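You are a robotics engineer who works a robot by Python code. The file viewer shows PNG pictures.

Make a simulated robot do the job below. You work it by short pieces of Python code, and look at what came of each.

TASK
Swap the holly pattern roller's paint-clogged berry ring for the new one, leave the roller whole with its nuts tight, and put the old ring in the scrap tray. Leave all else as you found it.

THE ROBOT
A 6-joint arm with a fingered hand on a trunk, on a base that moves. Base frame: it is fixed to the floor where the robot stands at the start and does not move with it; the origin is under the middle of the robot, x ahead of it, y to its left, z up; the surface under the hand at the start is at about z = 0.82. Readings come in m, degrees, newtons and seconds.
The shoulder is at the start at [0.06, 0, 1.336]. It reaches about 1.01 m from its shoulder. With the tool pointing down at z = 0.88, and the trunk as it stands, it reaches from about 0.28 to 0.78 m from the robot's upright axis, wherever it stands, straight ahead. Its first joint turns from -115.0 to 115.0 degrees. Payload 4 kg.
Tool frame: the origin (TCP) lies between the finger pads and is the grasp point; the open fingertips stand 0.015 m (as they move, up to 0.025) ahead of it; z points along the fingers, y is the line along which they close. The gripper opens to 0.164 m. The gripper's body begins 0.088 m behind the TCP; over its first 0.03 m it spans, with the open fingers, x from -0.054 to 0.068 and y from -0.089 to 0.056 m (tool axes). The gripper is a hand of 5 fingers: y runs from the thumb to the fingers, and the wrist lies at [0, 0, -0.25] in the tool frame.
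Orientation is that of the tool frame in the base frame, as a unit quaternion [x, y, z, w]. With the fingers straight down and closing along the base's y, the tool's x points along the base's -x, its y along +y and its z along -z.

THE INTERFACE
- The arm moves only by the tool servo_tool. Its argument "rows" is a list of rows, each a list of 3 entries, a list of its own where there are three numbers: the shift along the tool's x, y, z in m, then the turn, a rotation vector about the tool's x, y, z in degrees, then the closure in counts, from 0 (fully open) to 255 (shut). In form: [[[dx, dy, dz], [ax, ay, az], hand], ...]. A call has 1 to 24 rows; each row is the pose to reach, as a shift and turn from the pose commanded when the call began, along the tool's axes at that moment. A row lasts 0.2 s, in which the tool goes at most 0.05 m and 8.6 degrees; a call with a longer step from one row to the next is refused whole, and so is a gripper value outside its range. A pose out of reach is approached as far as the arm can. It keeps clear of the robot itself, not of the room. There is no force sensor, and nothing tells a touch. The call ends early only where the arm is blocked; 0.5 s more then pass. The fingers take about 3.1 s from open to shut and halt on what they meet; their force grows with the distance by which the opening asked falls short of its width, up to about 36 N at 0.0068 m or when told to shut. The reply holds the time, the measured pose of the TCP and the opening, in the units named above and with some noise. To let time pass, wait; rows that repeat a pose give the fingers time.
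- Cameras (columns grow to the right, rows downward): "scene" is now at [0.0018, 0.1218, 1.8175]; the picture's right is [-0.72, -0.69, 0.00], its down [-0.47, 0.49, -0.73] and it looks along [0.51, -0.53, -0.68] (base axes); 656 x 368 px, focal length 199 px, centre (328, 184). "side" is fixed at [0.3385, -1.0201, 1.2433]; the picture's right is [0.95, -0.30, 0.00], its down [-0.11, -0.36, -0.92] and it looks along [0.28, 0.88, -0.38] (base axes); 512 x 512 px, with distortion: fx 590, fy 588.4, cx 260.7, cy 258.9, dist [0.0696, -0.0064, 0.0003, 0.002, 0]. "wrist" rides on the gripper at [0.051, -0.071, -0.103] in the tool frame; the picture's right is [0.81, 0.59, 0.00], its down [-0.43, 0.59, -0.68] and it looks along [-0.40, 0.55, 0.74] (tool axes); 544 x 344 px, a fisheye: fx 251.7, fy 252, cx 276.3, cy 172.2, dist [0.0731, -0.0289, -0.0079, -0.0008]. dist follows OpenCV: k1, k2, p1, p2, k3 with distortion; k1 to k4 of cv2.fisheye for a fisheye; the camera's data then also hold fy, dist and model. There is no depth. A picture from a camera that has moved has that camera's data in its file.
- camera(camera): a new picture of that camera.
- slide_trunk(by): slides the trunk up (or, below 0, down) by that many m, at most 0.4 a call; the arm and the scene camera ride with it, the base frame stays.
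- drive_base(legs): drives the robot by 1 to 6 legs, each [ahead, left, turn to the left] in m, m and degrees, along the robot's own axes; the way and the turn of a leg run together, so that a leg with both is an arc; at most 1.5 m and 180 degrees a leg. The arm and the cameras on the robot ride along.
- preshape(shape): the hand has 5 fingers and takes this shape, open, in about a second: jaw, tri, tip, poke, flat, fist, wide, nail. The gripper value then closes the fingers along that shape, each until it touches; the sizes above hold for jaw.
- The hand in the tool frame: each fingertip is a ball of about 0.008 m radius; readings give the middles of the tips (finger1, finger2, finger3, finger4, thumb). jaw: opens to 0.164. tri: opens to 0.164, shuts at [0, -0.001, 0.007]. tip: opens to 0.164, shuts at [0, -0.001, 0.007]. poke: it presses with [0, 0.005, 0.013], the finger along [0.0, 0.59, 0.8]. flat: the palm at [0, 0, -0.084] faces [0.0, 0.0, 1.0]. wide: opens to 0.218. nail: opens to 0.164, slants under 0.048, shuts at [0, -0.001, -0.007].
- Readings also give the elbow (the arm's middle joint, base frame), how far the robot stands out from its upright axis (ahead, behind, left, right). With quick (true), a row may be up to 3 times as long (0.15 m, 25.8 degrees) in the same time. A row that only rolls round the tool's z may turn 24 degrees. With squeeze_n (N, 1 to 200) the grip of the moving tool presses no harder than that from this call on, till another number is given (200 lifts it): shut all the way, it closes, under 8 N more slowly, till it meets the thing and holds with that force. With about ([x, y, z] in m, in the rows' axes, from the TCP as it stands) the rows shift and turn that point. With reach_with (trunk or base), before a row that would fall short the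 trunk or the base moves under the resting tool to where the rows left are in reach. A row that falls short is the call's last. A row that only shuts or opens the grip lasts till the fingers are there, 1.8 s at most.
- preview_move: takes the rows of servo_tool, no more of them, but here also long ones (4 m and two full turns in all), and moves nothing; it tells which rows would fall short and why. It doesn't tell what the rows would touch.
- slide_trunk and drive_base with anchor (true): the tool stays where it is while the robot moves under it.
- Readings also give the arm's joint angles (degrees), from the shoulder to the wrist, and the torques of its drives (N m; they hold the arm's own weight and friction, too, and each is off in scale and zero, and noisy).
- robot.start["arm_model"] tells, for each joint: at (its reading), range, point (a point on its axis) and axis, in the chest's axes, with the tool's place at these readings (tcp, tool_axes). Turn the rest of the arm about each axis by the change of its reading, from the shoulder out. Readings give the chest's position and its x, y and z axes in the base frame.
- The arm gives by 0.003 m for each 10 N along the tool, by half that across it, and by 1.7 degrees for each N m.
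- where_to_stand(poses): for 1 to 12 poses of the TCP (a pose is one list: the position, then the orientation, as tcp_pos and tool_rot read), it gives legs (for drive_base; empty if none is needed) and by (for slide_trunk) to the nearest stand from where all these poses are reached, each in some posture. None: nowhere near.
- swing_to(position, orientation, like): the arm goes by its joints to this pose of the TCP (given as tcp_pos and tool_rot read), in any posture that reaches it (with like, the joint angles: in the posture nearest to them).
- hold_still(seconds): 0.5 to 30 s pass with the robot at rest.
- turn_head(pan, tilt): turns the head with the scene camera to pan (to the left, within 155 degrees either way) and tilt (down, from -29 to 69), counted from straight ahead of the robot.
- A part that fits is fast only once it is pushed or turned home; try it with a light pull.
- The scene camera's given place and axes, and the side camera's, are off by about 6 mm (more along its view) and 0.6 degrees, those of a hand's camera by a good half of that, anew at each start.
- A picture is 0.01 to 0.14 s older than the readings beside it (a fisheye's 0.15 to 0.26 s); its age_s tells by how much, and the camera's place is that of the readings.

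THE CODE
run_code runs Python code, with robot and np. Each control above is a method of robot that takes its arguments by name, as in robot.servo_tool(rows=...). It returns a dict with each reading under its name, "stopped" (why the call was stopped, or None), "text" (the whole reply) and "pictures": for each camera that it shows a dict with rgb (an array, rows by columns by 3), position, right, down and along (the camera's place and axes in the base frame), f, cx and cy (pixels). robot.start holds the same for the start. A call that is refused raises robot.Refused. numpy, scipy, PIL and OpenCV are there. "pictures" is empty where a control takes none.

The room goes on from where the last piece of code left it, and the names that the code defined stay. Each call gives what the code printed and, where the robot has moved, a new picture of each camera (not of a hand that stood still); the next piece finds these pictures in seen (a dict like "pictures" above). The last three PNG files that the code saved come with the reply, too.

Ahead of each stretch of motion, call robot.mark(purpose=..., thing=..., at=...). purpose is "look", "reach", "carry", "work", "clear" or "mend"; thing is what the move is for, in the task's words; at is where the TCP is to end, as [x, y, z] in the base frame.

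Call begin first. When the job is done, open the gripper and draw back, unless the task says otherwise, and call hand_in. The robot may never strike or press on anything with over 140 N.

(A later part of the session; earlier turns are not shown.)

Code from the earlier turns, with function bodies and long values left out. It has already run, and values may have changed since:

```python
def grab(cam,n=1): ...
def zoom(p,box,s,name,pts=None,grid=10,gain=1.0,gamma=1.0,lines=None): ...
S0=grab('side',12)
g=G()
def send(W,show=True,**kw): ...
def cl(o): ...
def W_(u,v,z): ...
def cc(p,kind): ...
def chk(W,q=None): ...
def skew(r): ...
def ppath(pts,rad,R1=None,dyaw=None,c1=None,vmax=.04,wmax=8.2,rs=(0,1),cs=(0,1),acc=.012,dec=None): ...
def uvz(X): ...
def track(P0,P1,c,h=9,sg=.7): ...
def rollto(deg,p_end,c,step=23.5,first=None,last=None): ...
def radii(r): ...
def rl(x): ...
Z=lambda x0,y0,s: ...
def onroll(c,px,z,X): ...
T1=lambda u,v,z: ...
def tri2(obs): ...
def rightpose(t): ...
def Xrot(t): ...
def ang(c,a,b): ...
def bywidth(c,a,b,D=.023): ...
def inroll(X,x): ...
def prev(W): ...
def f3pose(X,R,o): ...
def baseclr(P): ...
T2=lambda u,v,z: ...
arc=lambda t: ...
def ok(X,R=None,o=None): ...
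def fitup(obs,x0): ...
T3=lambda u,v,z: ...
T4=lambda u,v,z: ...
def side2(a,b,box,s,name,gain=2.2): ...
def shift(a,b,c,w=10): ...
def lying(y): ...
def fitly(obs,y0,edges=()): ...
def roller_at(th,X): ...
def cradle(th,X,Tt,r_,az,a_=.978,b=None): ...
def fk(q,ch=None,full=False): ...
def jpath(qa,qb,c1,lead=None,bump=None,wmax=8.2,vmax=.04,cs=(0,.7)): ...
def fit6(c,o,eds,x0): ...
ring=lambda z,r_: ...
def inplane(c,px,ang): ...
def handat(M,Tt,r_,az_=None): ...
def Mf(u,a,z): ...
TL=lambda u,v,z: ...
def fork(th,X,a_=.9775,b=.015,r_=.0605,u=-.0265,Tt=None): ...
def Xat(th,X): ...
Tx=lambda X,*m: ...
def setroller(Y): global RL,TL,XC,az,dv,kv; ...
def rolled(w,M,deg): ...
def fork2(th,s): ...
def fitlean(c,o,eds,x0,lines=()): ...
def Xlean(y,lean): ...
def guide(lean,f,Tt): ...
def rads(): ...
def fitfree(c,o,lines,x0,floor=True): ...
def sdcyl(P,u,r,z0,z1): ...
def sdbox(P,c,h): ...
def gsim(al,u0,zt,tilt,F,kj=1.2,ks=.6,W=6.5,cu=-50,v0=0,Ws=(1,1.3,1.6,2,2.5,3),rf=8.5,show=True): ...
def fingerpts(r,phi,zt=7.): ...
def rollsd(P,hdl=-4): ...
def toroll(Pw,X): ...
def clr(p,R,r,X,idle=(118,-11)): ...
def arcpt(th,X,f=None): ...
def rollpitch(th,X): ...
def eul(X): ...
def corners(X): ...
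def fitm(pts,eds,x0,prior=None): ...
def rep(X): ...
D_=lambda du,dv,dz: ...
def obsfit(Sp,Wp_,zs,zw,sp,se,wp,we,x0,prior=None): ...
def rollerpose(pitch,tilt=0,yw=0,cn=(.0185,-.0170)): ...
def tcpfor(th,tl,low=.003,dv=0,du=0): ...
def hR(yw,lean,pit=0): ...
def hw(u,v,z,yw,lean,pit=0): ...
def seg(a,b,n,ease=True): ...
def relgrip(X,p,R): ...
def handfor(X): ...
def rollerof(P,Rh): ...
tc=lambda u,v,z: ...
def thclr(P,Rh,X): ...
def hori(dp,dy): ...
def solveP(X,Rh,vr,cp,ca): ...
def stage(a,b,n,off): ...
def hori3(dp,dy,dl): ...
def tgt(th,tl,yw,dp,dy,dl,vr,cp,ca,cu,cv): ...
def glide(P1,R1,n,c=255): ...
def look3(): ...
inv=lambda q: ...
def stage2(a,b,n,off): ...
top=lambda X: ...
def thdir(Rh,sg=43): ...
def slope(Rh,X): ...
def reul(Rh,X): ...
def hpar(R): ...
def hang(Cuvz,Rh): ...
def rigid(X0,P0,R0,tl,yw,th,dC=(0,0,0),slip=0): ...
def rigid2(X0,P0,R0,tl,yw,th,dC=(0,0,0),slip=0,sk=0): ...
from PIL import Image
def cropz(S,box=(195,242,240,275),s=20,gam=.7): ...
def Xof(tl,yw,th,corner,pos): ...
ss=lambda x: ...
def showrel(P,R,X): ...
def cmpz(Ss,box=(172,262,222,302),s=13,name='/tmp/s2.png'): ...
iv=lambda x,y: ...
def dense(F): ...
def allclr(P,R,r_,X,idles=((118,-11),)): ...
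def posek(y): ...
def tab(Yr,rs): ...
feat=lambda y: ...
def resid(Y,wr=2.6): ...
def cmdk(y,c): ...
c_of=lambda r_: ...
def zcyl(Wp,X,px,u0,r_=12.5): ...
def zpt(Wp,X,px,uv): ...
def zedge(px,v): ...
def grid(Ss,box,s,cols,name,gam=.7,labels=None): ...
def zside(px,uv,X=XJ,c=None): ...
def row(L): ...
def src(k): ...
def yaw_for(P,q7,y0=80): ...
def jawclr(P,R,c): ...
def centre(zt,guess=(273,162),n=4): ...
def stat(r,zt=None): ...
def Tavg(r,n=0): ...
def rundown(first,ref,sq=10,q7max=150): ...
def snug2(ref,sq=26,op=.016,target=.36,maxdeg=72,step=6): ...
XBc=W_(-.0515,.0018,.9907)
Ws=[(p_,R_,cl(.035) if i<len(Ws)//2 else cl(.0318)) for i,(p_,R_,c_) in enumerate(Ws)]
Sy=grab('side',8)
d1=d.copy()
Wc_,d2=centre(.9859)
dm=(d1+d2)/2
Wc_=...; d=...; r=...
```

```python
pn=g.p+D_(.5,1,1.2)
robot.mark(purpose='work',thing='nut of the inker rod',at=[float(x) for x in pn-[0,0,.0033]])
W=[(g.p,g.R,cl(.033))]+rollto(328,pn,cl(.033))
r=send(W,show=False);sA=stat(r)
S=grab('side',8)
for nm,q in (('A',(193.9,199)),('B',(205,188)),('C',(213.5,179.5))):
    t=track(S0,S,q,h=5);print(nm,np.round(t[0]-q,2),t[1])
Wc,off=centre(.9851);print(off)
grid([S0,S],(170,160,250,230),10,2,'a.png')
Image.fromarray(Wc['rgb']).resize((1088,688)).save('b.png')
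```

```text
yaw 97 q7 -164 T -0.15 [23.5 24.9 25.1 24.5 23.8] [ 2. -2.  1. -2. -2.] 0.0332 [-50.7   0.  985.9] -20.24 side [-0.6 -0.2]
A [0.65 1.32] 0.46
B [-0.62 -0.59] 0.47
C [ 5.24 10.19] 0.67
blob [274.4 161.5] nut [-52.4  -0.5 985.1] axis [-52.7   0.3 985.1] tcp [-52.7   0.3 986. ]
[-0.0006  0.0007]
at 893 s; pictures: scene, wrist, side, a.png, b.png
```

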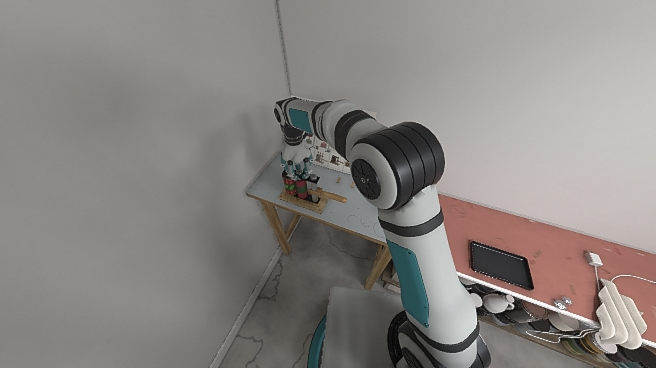

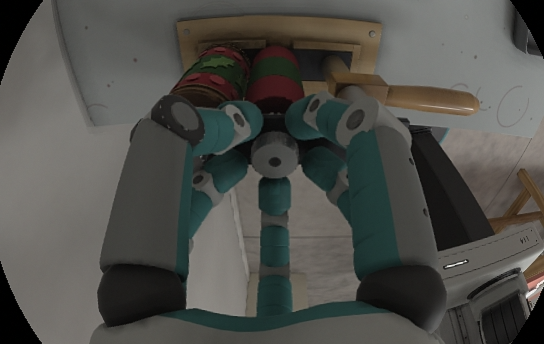

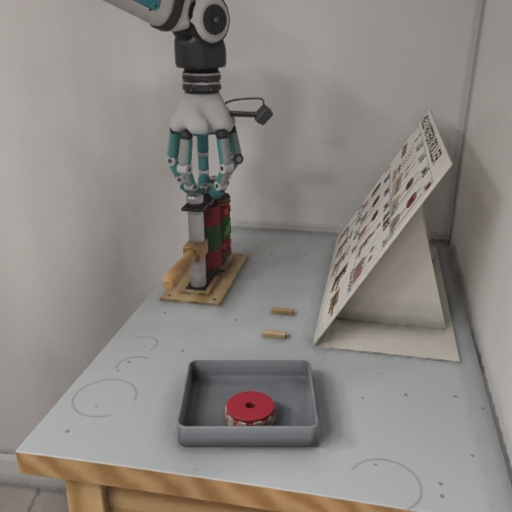

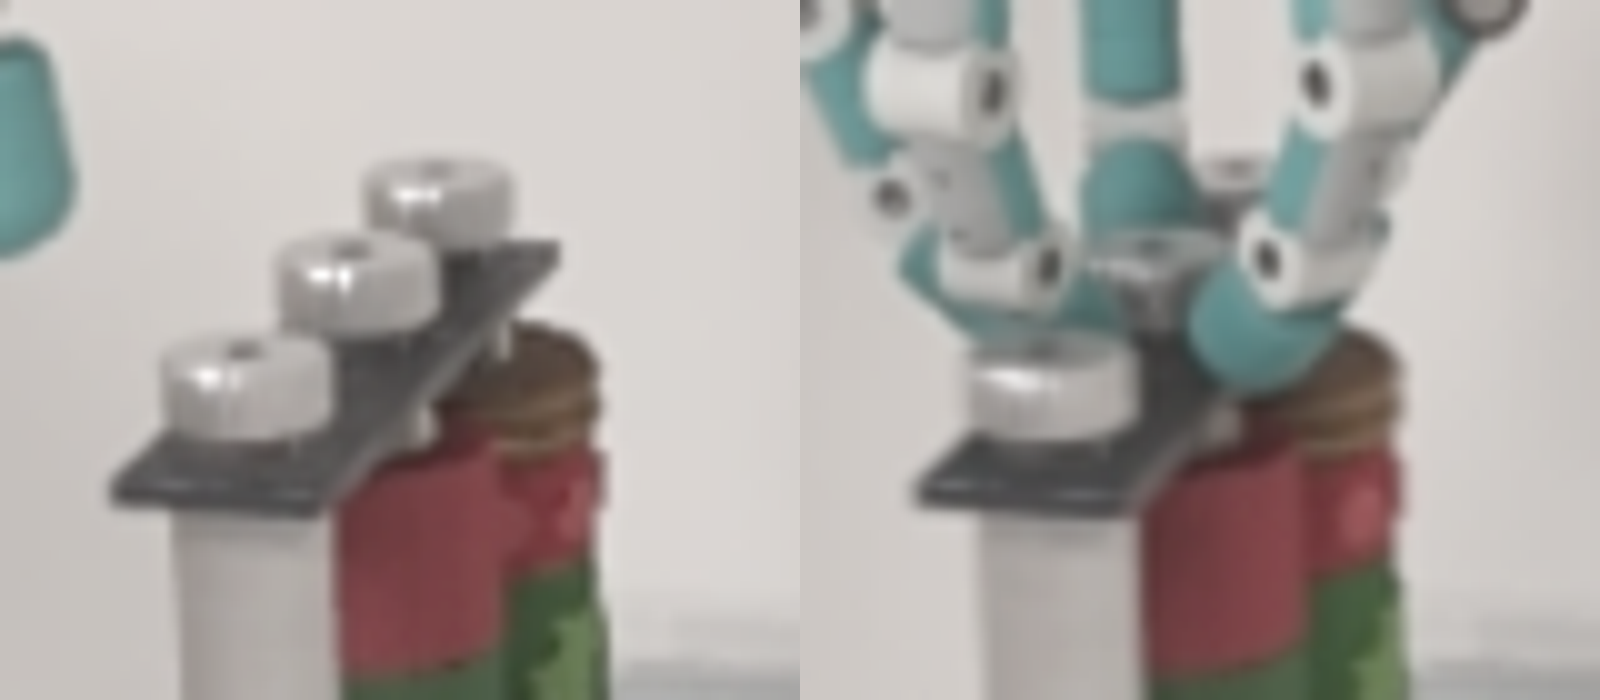

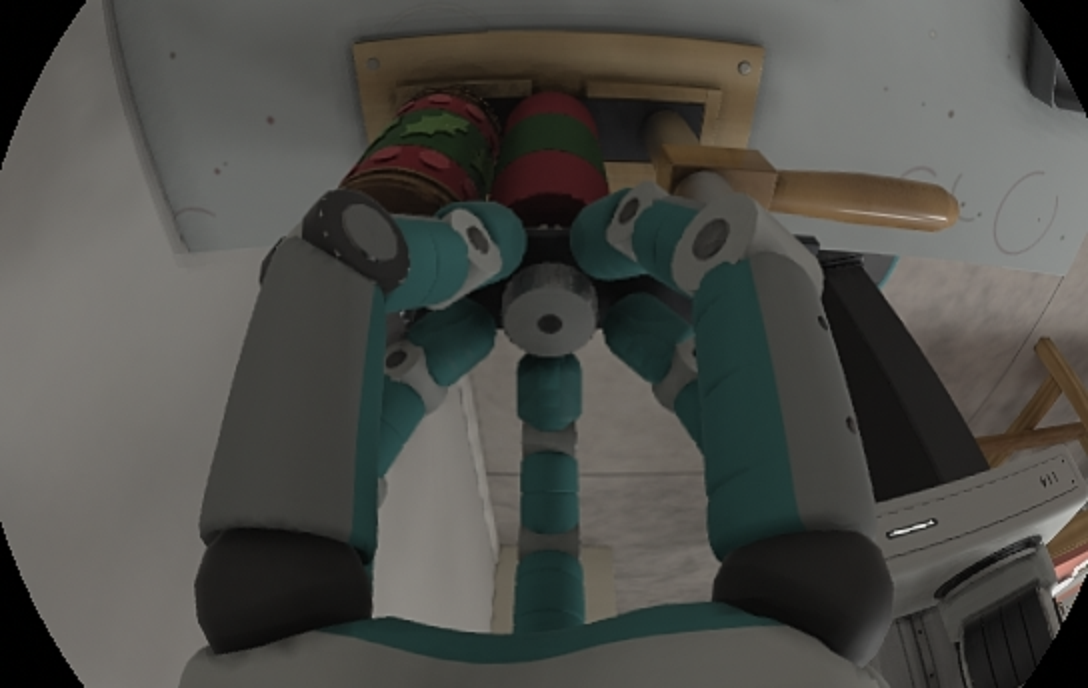

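```python
robot.mark(purpose='work',thing='nut of the inker rod',at=[float(x) for x in g.p-[0,0,.0033]])
g.p=g.p+np.r_[off*.5,0]
r=rundown(130,-.3,sq=10)
S=grab('side',6);Wc,off=centre(.9845)
grid([S0,S],(170,160,250,230),10,2,'a.png')
```

```text
yaw -33 q7 -34 T -0.05 [16.1 16.5 16.  16.1 17.4] [-0. -2.  0. -2. -2.] 0.0218 [-50.6  -1.2 984.3] -24.21 side [ 1.  -0.1]
yaw -55 q7 -12 T -0.01 [16.1 17.1 17.1 16.1 16. ] [-0. -2. -0. -2. -1.] 0.0216 [-50.7  -1.5 984.4] -23.24 side [ 0.9 -0.1]
yaw -77 q7 10 T 0.00 [16.1 17.1 17.1 16.1 16. ] [-0. -2. -0. -2. -1.] 0.0212 [-50.5  -1.3 984.7] -25.0 side [ 0.9 -0.1]
yaw -99 q7 32 T 0.07 [16.  17.1 17.1 16.1 16. ] [-5. -2. -0. -2. -1.] 0.0211 [-50.7  -1.3 984.7] -26.08 side [ 0.5 -0.1]
yaw -121 q7 54 T 0.29 [16.4 16.4 17.2 16.7 16. ] [-13.  -9. -15.  -6.  -1.] 0.0208 [-50.9  -1.  985.5] -24.77 side [ 0.2 -0.2]
blob [274.9 161.2] nut [-51.7   1.  984.5] axis [-50.9   0.  984.5] tcp [-50.9   0.  986.2]
at 899 s; pictures: scene, wrist, side, a.png
```

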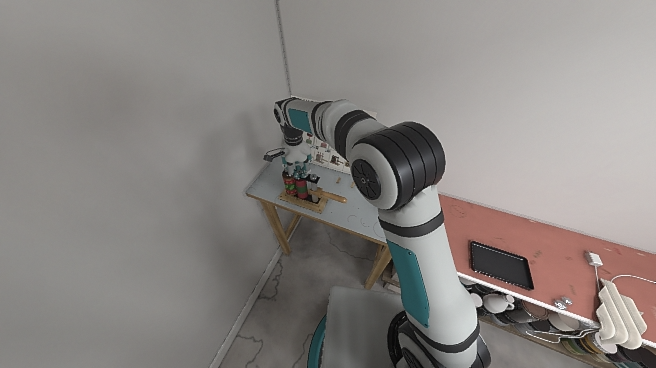

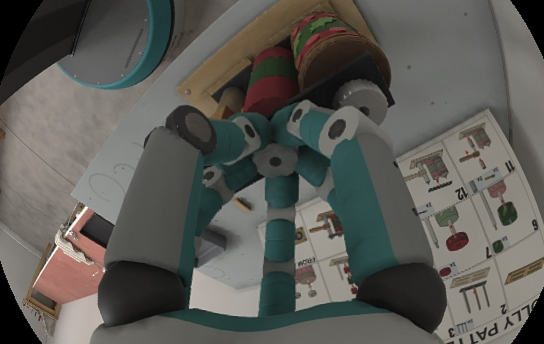

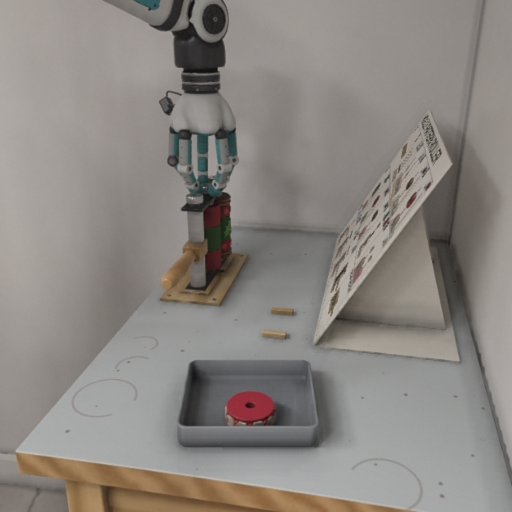

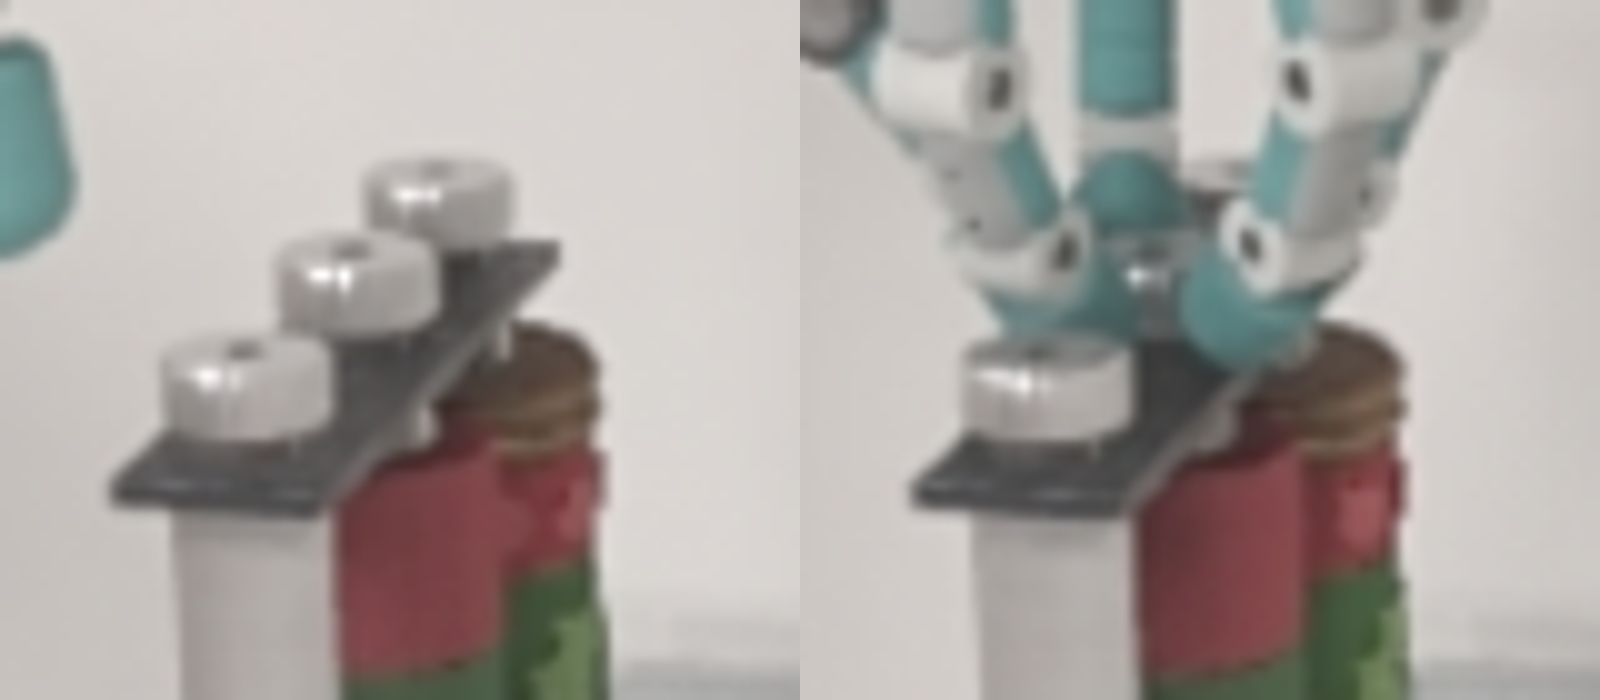

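```python
robot.mark(purpose='work',thing='nut of the inker rod',at=[float(x) for x in g.p-[0,0,.0033]])
r=send([(g.p,g.R,cl(.033)),(g.p-[0,0,.0005],g.R,cl(.033))],show=False,squeeze_n=8);sA=stat(r)
Wc,off=centre(.9843);print(off)
```

```text
yaw -121 q7 55 T -0.03 [23.6 23.9 25.4 24.7 24. ] [-0. -1. -2. -2.  2.] 0.0331 [-52.4   0.5 985.8] -20.88 side [ 0.3 -0.1]
blob [274.5 158.7] nut [-51.9  -1.3 984.3] axis [-52.3  -0.3 984.3] tcp [-52.3  -0.3 985.3]
[-0.0006  0.0008]
at 902 s; pictures: scene, wrist, side
```

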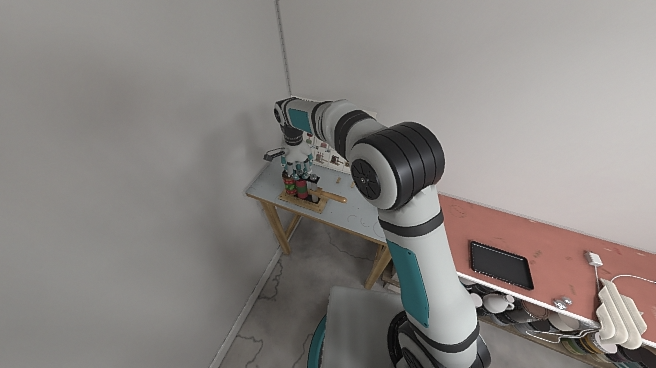

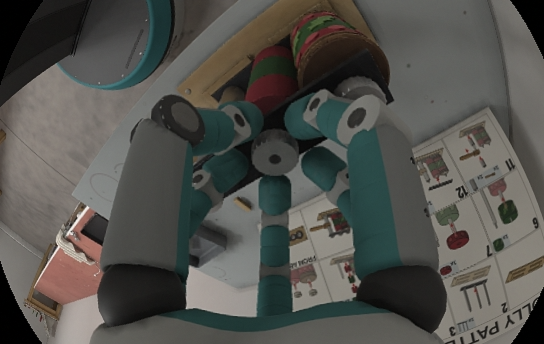

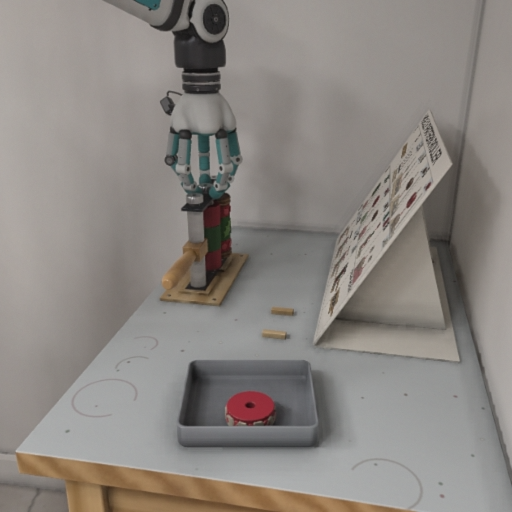

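```python
g.p=g.p+np.r_[off*.7,0]
why=snug2(.3)
S=grab('side',6)
grid([S0,S],(170,160,250,230),10,2,'a.png')
```

```text
yaw -121 q7 55 T 0.05 [17.9 18.2 18.  16.6 17.7] [ 4. -3.  4. -0.  0.] 0.0231 [-51.    0.4 984.7] -24.51 side [ 0.3 -0.1]
yaw -127 q7 61 T 0.01 [17.6 18.2 17.5 17.9 17.7] [-4. -5. -3. -5.  0.] 0.0228 [-50.6   0.4 984.8] -25.55 side [ 0.5 -0.1]
yaw -133 q7 66 T 0.12 [17.6 17.6 17.1 18.4 17.4] [ -8. -12.  -8.  -6.  -1.] 0.0228 [-50.5   0.6 984.6] -24.33 side [ 0.7 -0. ]
yaw -139 q7 72 T 0.42 [17.6 17.6 16.1 18.4 16.5] [ -8. -12.  -9.  -6.   1.] 0.0232 [-50.6   0.2 984.5] -24.49 side [ 0.3 -0.2]
yaw -145 q7 78 T 0.52 [18.2 17.3 16.1 16.8 16.5] [-14.   8.  -9.   9.   1.] 0.023 [-50.8   0.3 984.7] -23.41 side [ 0.4 -0.1]
done 24 ([0.01, 0.12, 0.42, 0.52], array([18.2, 17.3, 16.1, 16.8, 16.5]), array([-14.,   8.,  -9.,   9.,   1.]))
yaw -145 q7 79 T -0.04 [22.7 24.4 24.8 22.4 23.2] [-6.  5. -6. 23.  0.] 0.0338 [-51.   -0.2 985.6] -20.89 side [ 0.2 -0.2]
at 909 s; pictures: scene, wrist, side, a.png
```

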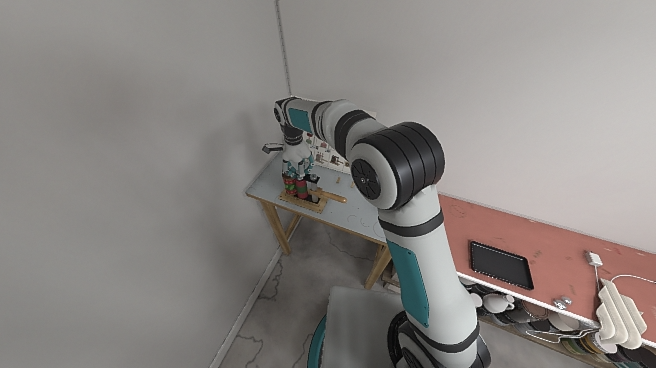

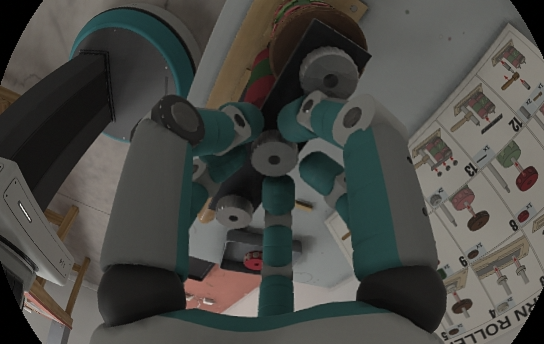

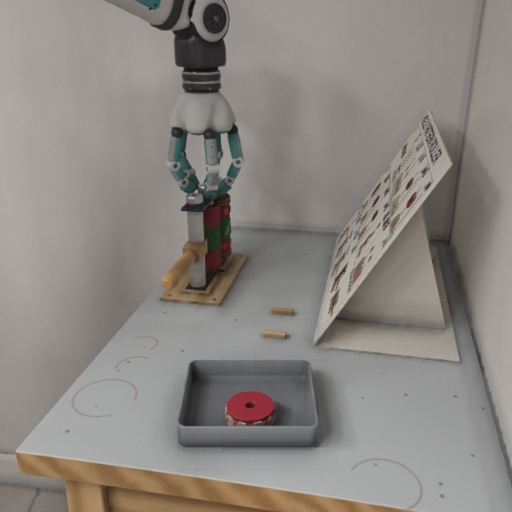

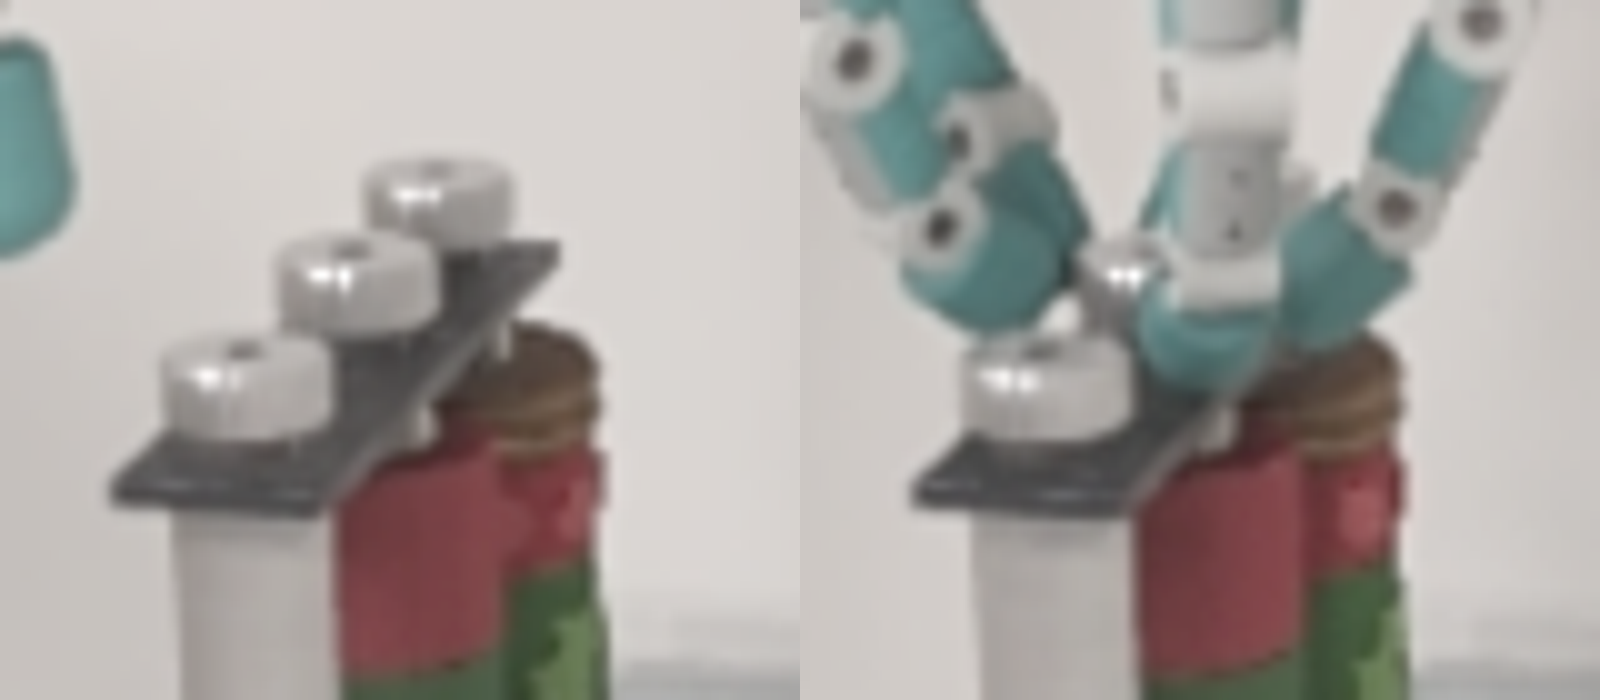

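```python
X=W_(.0005,.002,.990)
robot.mark(purpose='reach',thing='nut of the pattern rod',at=[float(x) for x in X-[0,0,.0033]])
W=ppath([np.r_[g.p[:2],1.024],np.r_[X[:2],1.024],X+[0,0,.014]],[.014,.008],dyaw=100,c1=cl(.034),rs=(.15,.95),vmax=.02,wmax=8.5,acc=.008,dec=.004)
print(len(W));
r=send(W,show=False);sA=stat(r)
S=grab('side',8)
for nm,q in (('A',(193.9,199)),('B',(205,188))):
    t=track(S0,S,q,h=5);print(nm,np.round(t[0]-q,2),t[1])
grid([S0,S],(170,160,250,230),10,2,'a.png')
Wc=grab('wrist',4);c=cc(Wc,'wrist')
Image.fromarray(Wc['rgb']).resize((1088,688)).save('b.png')
```

```text
15
yaw -45 q7 -19 T 0.02 [25.1 23.7 25.8 25.1 24.8] [-0.  0. -2.  1. -0.] 0.0346 [ -1.8   1.2 999.1] -23.68 side [ 0.2 -0.1]
A [-0.65  0.79] 0.41
B [2.99 3.62] 0.68
at 913 s; pictures: scene, wrist, side, a.png, b.png
```

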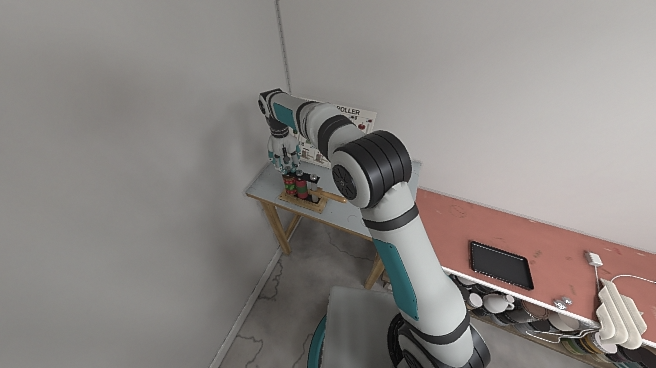

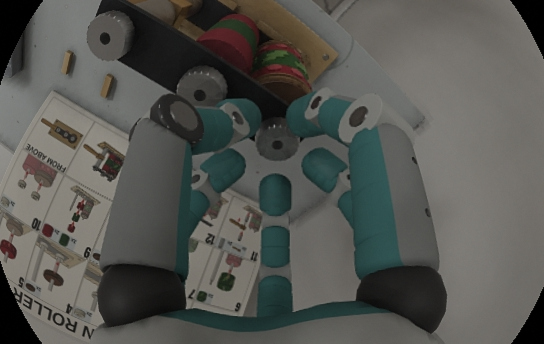

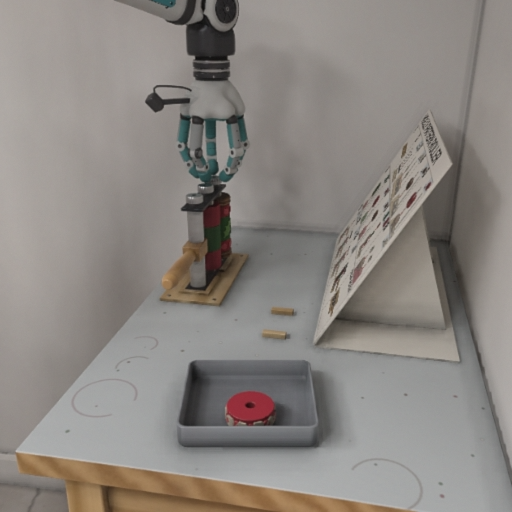

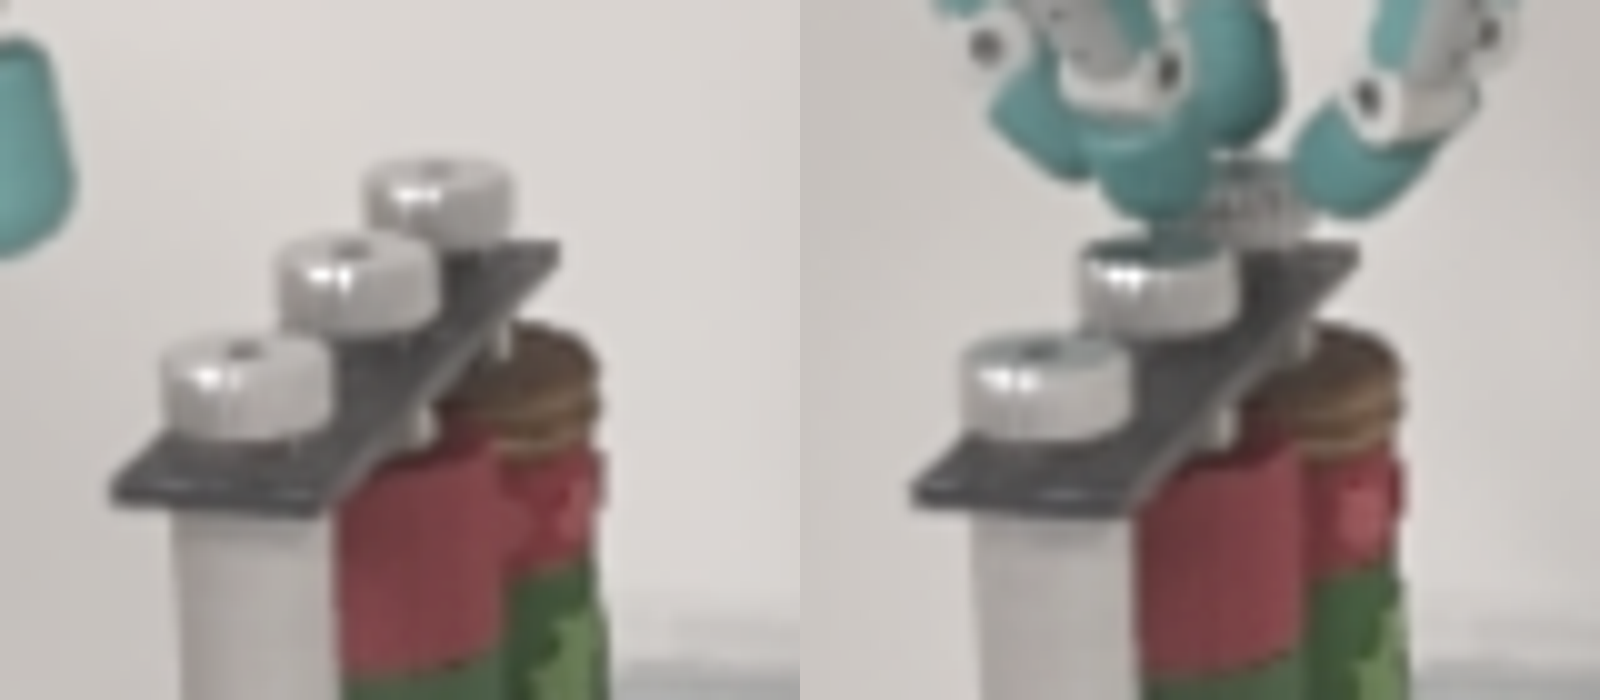

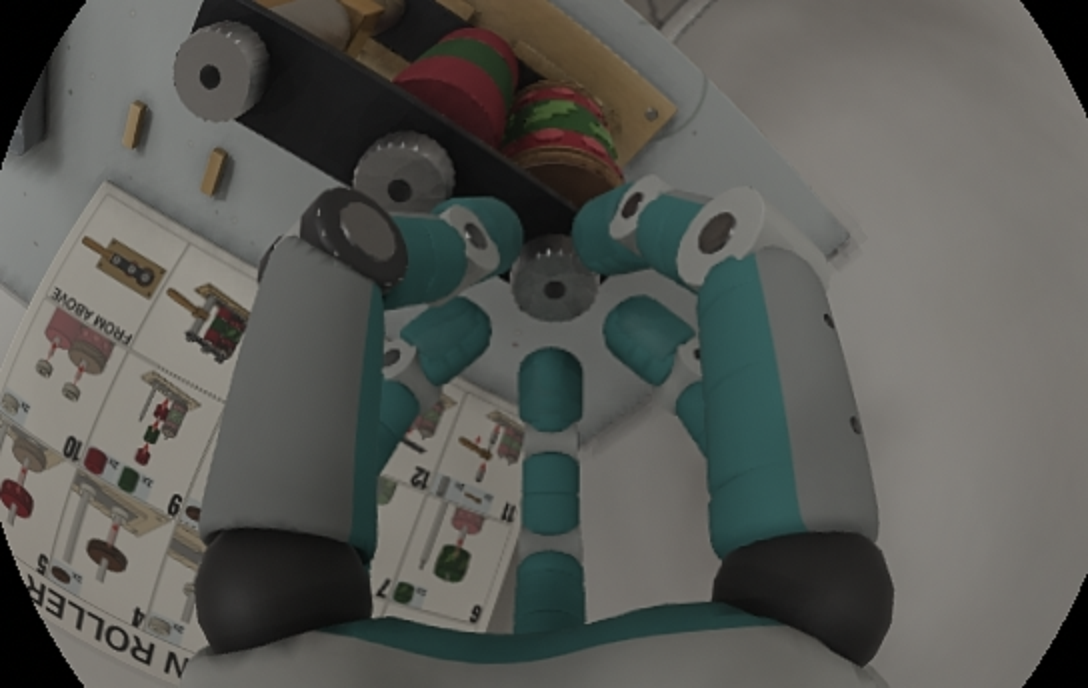

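```python
Wc,off=centre(.9852,guess=(277,145));print(off, uvz(g.p))
im=Image.new('RGB',(1024,512));im.paste(Image.fromarray(S0['rgb']),(0,0));im.paste(Image.fromarray(S['rgb']),(512,0));im=im.resize((2048,1024),Image.LANCZOS);im.save('a.png')
```

```text
blob [276.9 144.5] nut [ -1.4   0.7 985.2] axis [ -2.5   1.2 985.2] tcp [  -2.4    1.2 1000.6]
[0.0001 0.0011] [   0.5    2.  1004. ]
at 913 s; pictures: none, as the robot has not moved
```

View a.png

```text
The path a.png is not an absolute path, it should start with `/`. Maybe you meant /a.png?
```

```python
im.save('cmp.png');import os;print(os.getcwd())
```

```text
/workdir/runs/start0
at 913 s; pictures: none, as the robot has not moved
```

View /workdir/runs/start0/cmp.png

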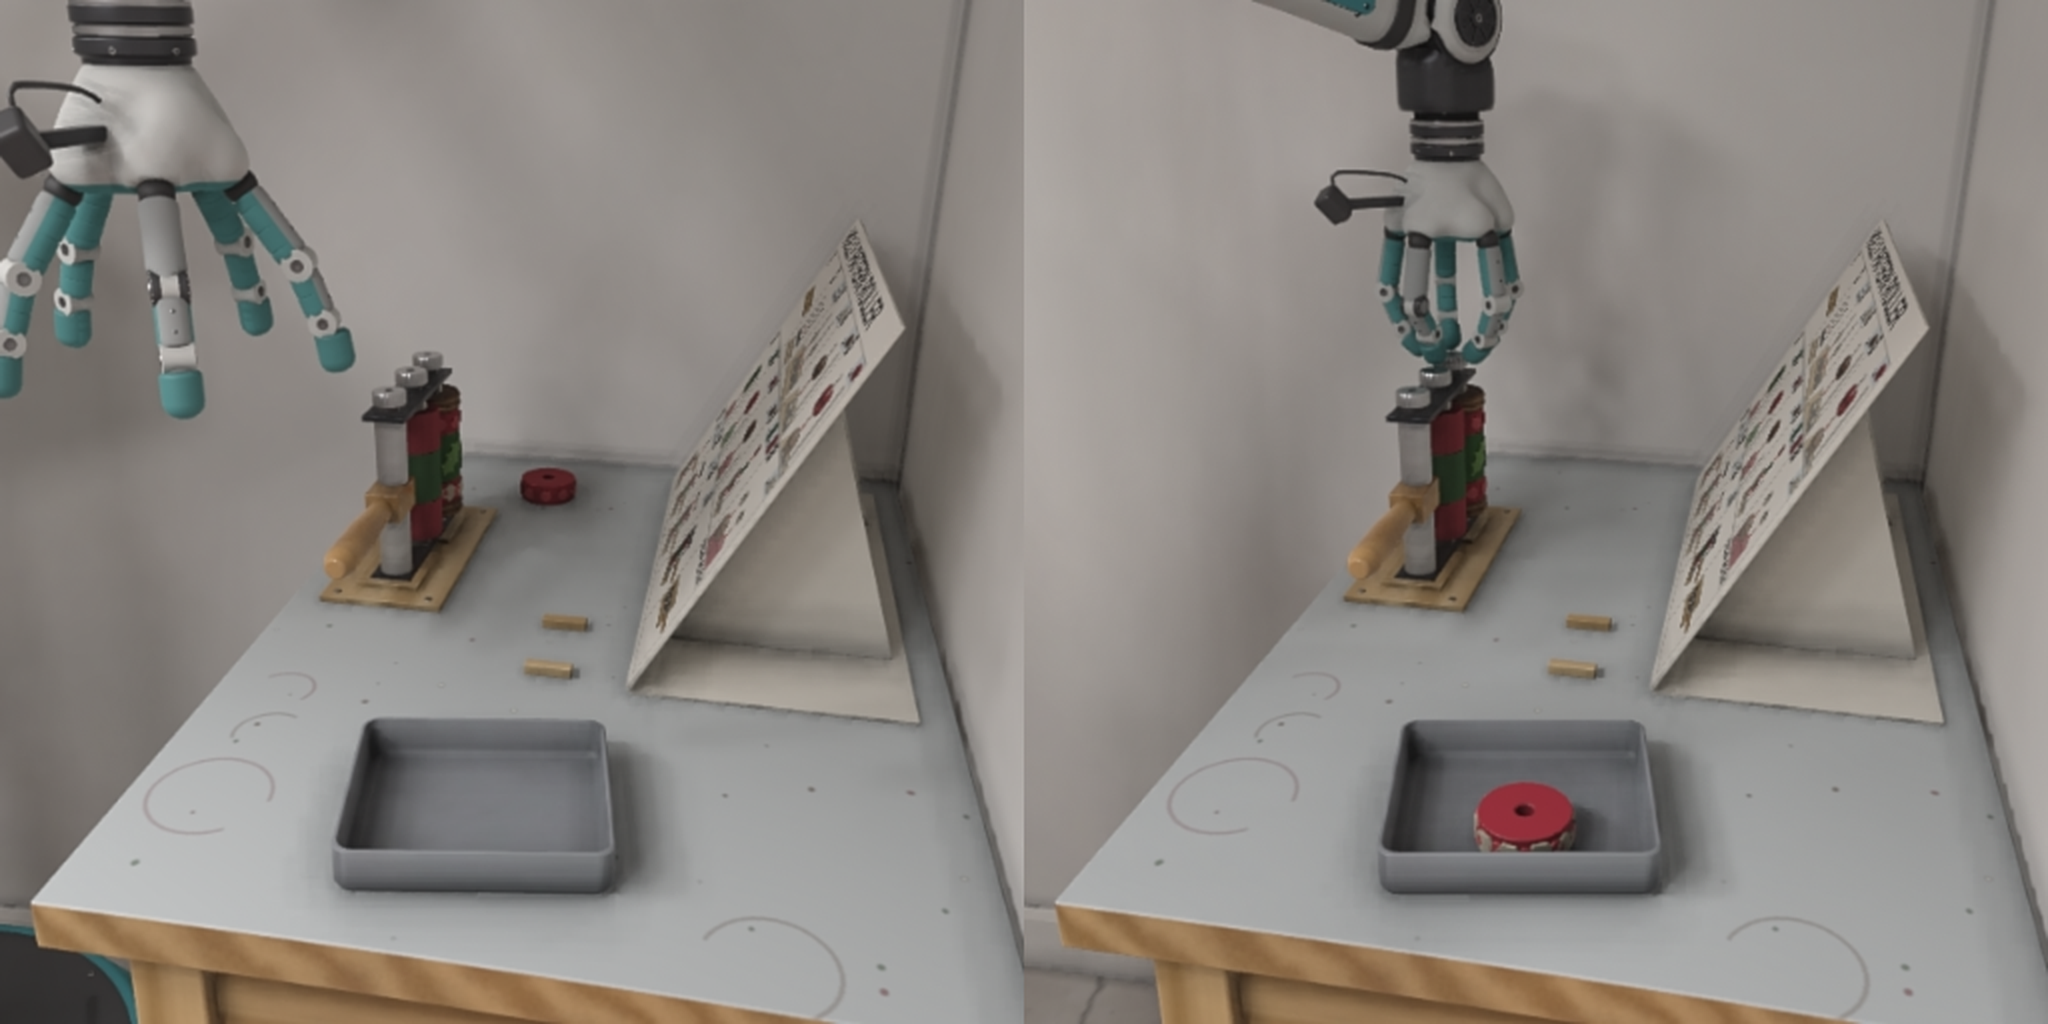

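```python
X=np.r_[g.p[:2]+off*.8,.9895]
robot.mark(purpose='reach',thing='nut of the pattern rod',at=[float(x) for x in X-[0,0,.0033]])
W=rollto(144,X,cl(.034),step=16,last=5)
print(len(W))
try:
    r=send(W,show=False)
except robot.Refused as e:
    print('refused',e)
sA=stat(r)
Wc,off=centre(.9852);print(off)
```

```text
10
yaw 99 q7 -163 T -0.04 [25.1 23.7 25.8 25.1 24.8] [-0.  0. -2.  1. -0.] 0.0346 [  0.2  -0.4 987.1] -22.53 side [ 0.3 -0.1]
blob [273.1 160.7] nut [ -1.2   0.6 985.2] axis [ -2.2   0.7 985.2] tcp [ -2.2   0.7 985.8]
[0.0004 0.001 ]
at 915 s; pictures: scene, wrist, side
```

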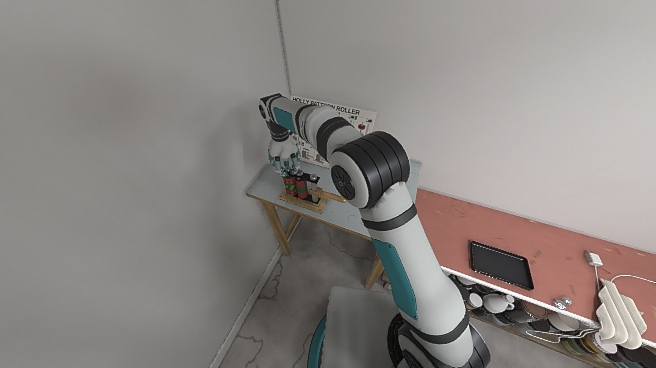

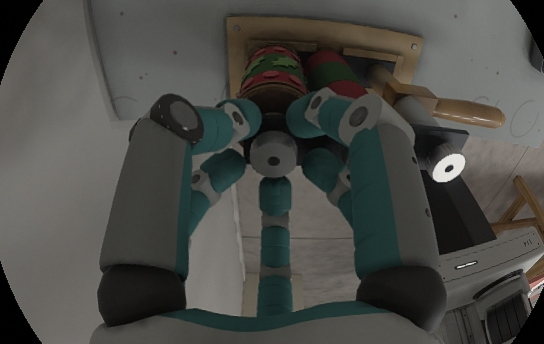

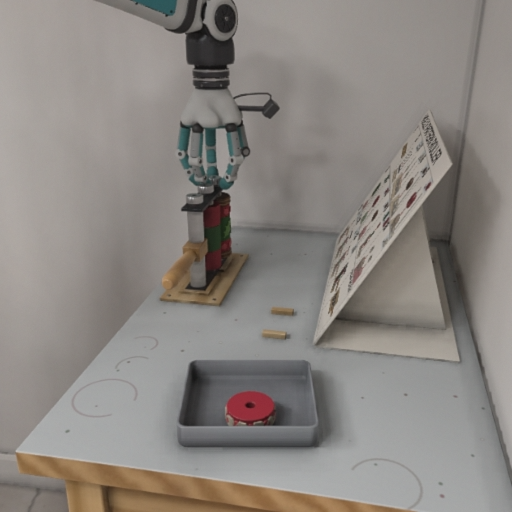

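```python
g.p=g.p+np.r_[off*.6,0]
robot.mark(purpose='work',thing='nut of the pattern rod',at=[float(x) for x in g.p-[0,0,.0033]])
r=rundown(130,.3,sq=10,q7max=165)
S=grab('side',6);Wc,off=centre(.9845)
grid([S0,S],(170,160,250,230),10,2,'a.png')
```

```text
yaw -31 q7 -33 T -0.06 [17.4 16.7 17.2 16.8 16.2] [-1. -0.  1.  2. -1.] 0.0184 [  0.3  -1.  985.7] -23.82 side [ 0.5 -0.1]
yaw -53 q7 -11 T 0.04 [16.7 17.4 18.2 17.7 16.2] [-1. -4. -3. -2. -1.] 0.0185 [  0.1  -1.3 985.9] -24.16 side [ 0.3 -0. ]
yaw -75 q7 11 T 0.06 [16.7 16.5 17.6 16.4 16.2] [ -5. -11.  -3.  -4.  -1.] 0.0187 [  0.3  -1.3 985.6] -24.44 side [ 0.4 -0.1]
blob [273.9 161.6] nut [ -2.   -1.4 984.5] axis [ -1.5  -1.8 984.5] tcp [ -1.5  -1.8 984.8]
at 919 s; pictures: scene, wrist, side, a.png
```

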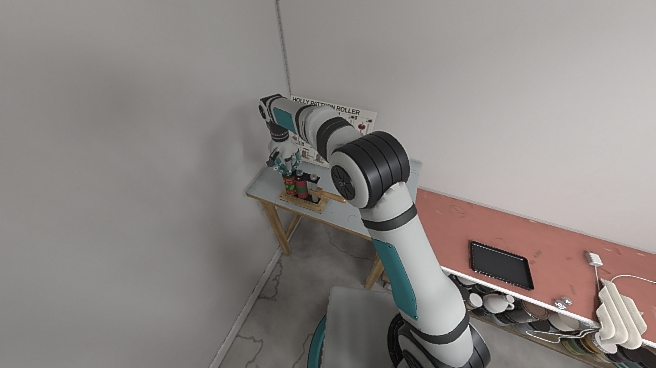

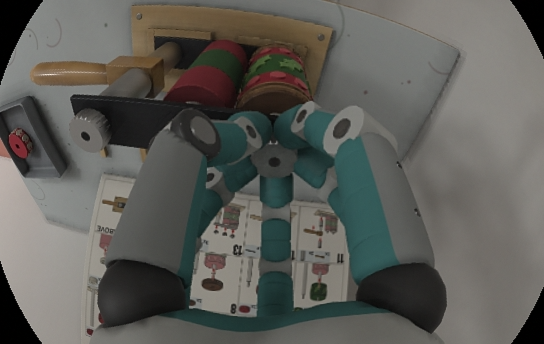

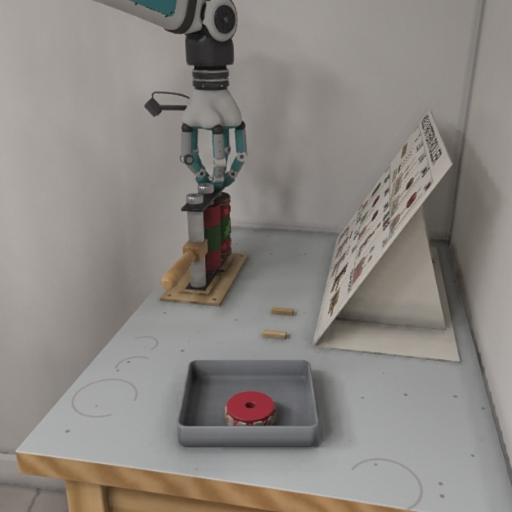

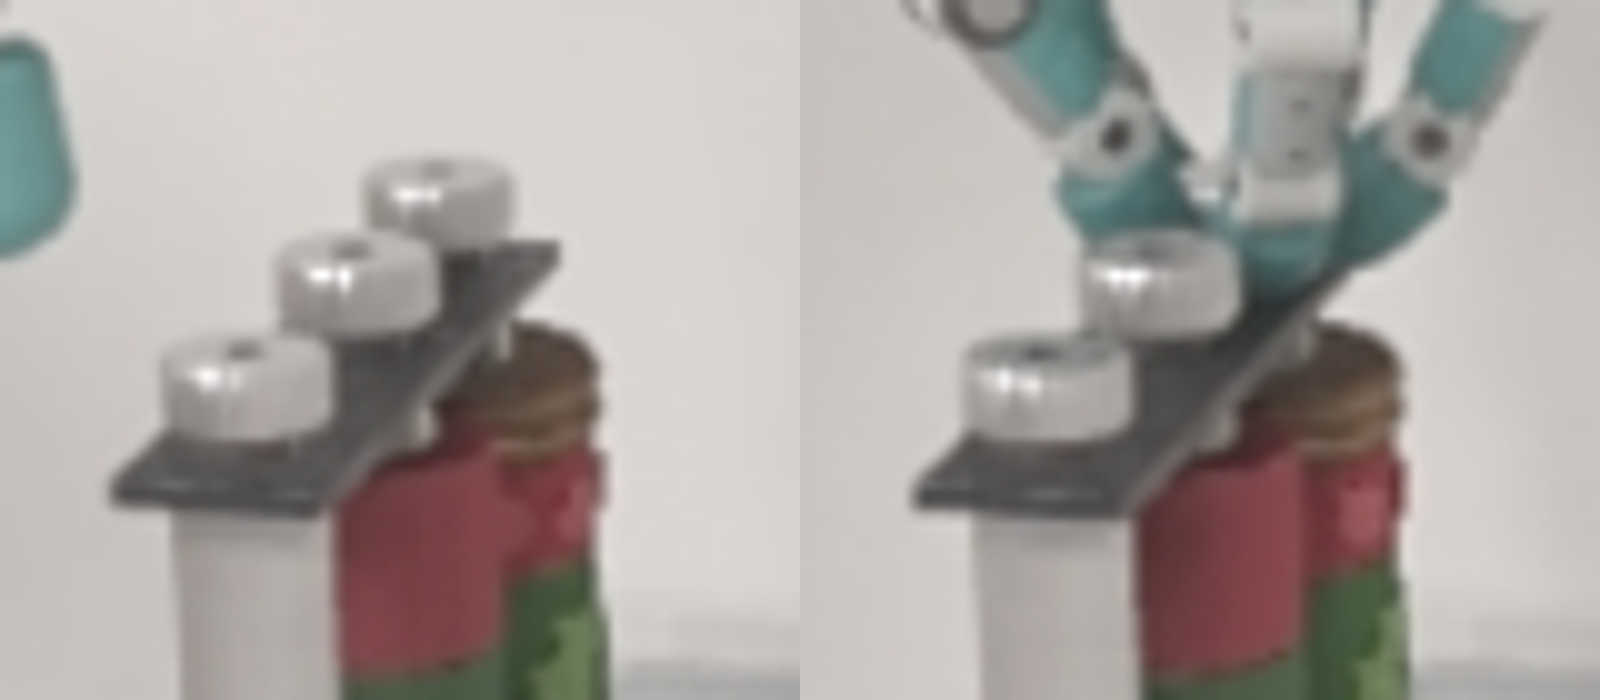

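```python
robot.mark(purpose='work',thing='nut of the pattern rod',at=[float(x) for x in g.p-[0,0,.0033]])
r=send([(g.p,g.R,cl(.033)),(g.p,g.R,cl(.033))],show=False,squeeze_n=8);sA=stat(r)
Wc,off=centre(.9843);print(off)
```

```text
yaw -75 q7 11 T 0.00 [24.4 24.5 24.1 25.2 25.2] [-1. -1. -0. -4. -1.] 0.0341 [ -0.1  -1.  987.2] -22.77 side [ 0.3 -0.1]
blob [274.8 159.9] nut [  0.    0.4 984.3] axis [  0.   -0.4 984.3] tcp [  0.   -0.4 986.4]
[ 0.0007 -0.0004]
at 921 s; pictures: scene, wrist, side
```

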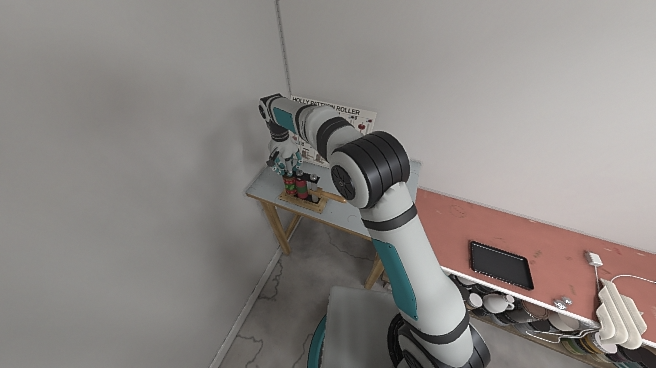

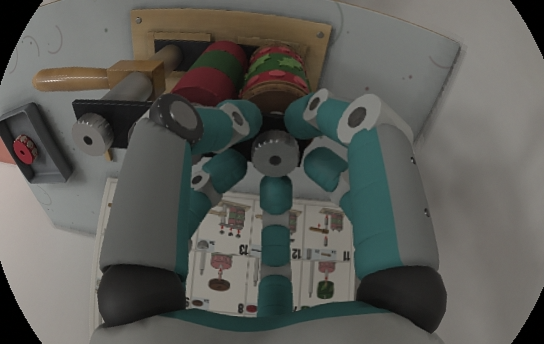

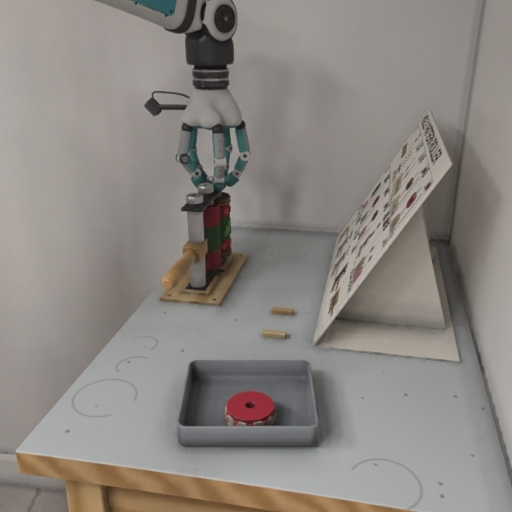

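```python
g.p=g.p+np.r_[off*.5,-.0008]
why=snug2(.3)
S=grab('side',6)
grid([S0,S],(170,160,250,230),10,2,'a.png')
```

```text
yaw -75 q7 11 T -0.03 [17.6 17.1 18.4 18.  17.6] [ 3. -2.  3. -2.  0.] 0.0234 [  1.2   0.6 985. ] -26.45 side [ 0.6 -0.1]
yaw -81 q7 17 T 0.06 [17.1 17.2 18.3 17.5 17.7] [-3. -8. -3. -4.  3.] 0.0235 [  1.1   0.3 985.1] -25.82 side [0.3 0.2]
yaw -87 q7 23 T 0.10 [17.1 17.2 16.9 17.5 17.7] [-3. -8. -2. -4.  3.] 0.024 [  1.4   0.6 984.9] -26.5 side [0.7 0.1]
yaw -93 q7 29 T 0.10 [17.1 17.2 18.1 17.5 17.7] [-3. -8. -3. -4.  3.] 0.0238 [  1.2   0.3 985. ] -27.12 side [0.3 0.2]
yaw -99 q7 35 T 0.33 [17.1 17.2 16.3 17.  17.7] [-3. -4. -0. -1.  3.] 0.0237 [  1.3   1.1 984.9] -26.93 side [ 0.9 -0.1]
yaw -105 q7 41 T 0.19 [17.1 18.2 17.7 17.1 17.7] [-3. 14.  1. -3.  3.] 0.0235 [  1.1   0.7 985. ] -27.29 side [ 0.3 -0.1]
yaw -111 q7 47 T 0.24 [17.1 16.6 17.1 17.1 17.7] [-3.  8. -5. -3.  3.] 0.0232 [  1.3   0.9 984.8] -26.96 side [ 0.3 -0.1]
yaw -117 q7 53 T 0.29 [17.4 17.3 17.1 16.2 17.7] [-5.  3. -5. -3.  3.] 0.0232 [  1.3   0.9 984.7] -26.29 side [ 0.3 -0.1]
yaw -123 q7 58 T 0.40 [17.7 18.  16.9 16.2 17.8] [-3.  3. -6. -3.  3.] 0.0233 [  1.    0.9 984.7] -26.08 side [ 0.3 -0.1]
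slip 54 ([0.06, 0.1, 0.1, 0.33, 0.19, 0.24, 0.29, 0.4, 0.34], array([17.7, 17.8, 17.3, 17. , 16.7]), array([-3., -3., -8., 23.,  1.]))
yaw -129 q7 65 T -0.01 [24.7 25.3 25.4 24.8 25.7] [-1. -1. -2.  1. -0.] 0.035 [ -0.6  -0.2 986.3] -23.09 side [ 0.2 -0.2]
at 931 s; pictures: scene, wrist, side, a.png
```

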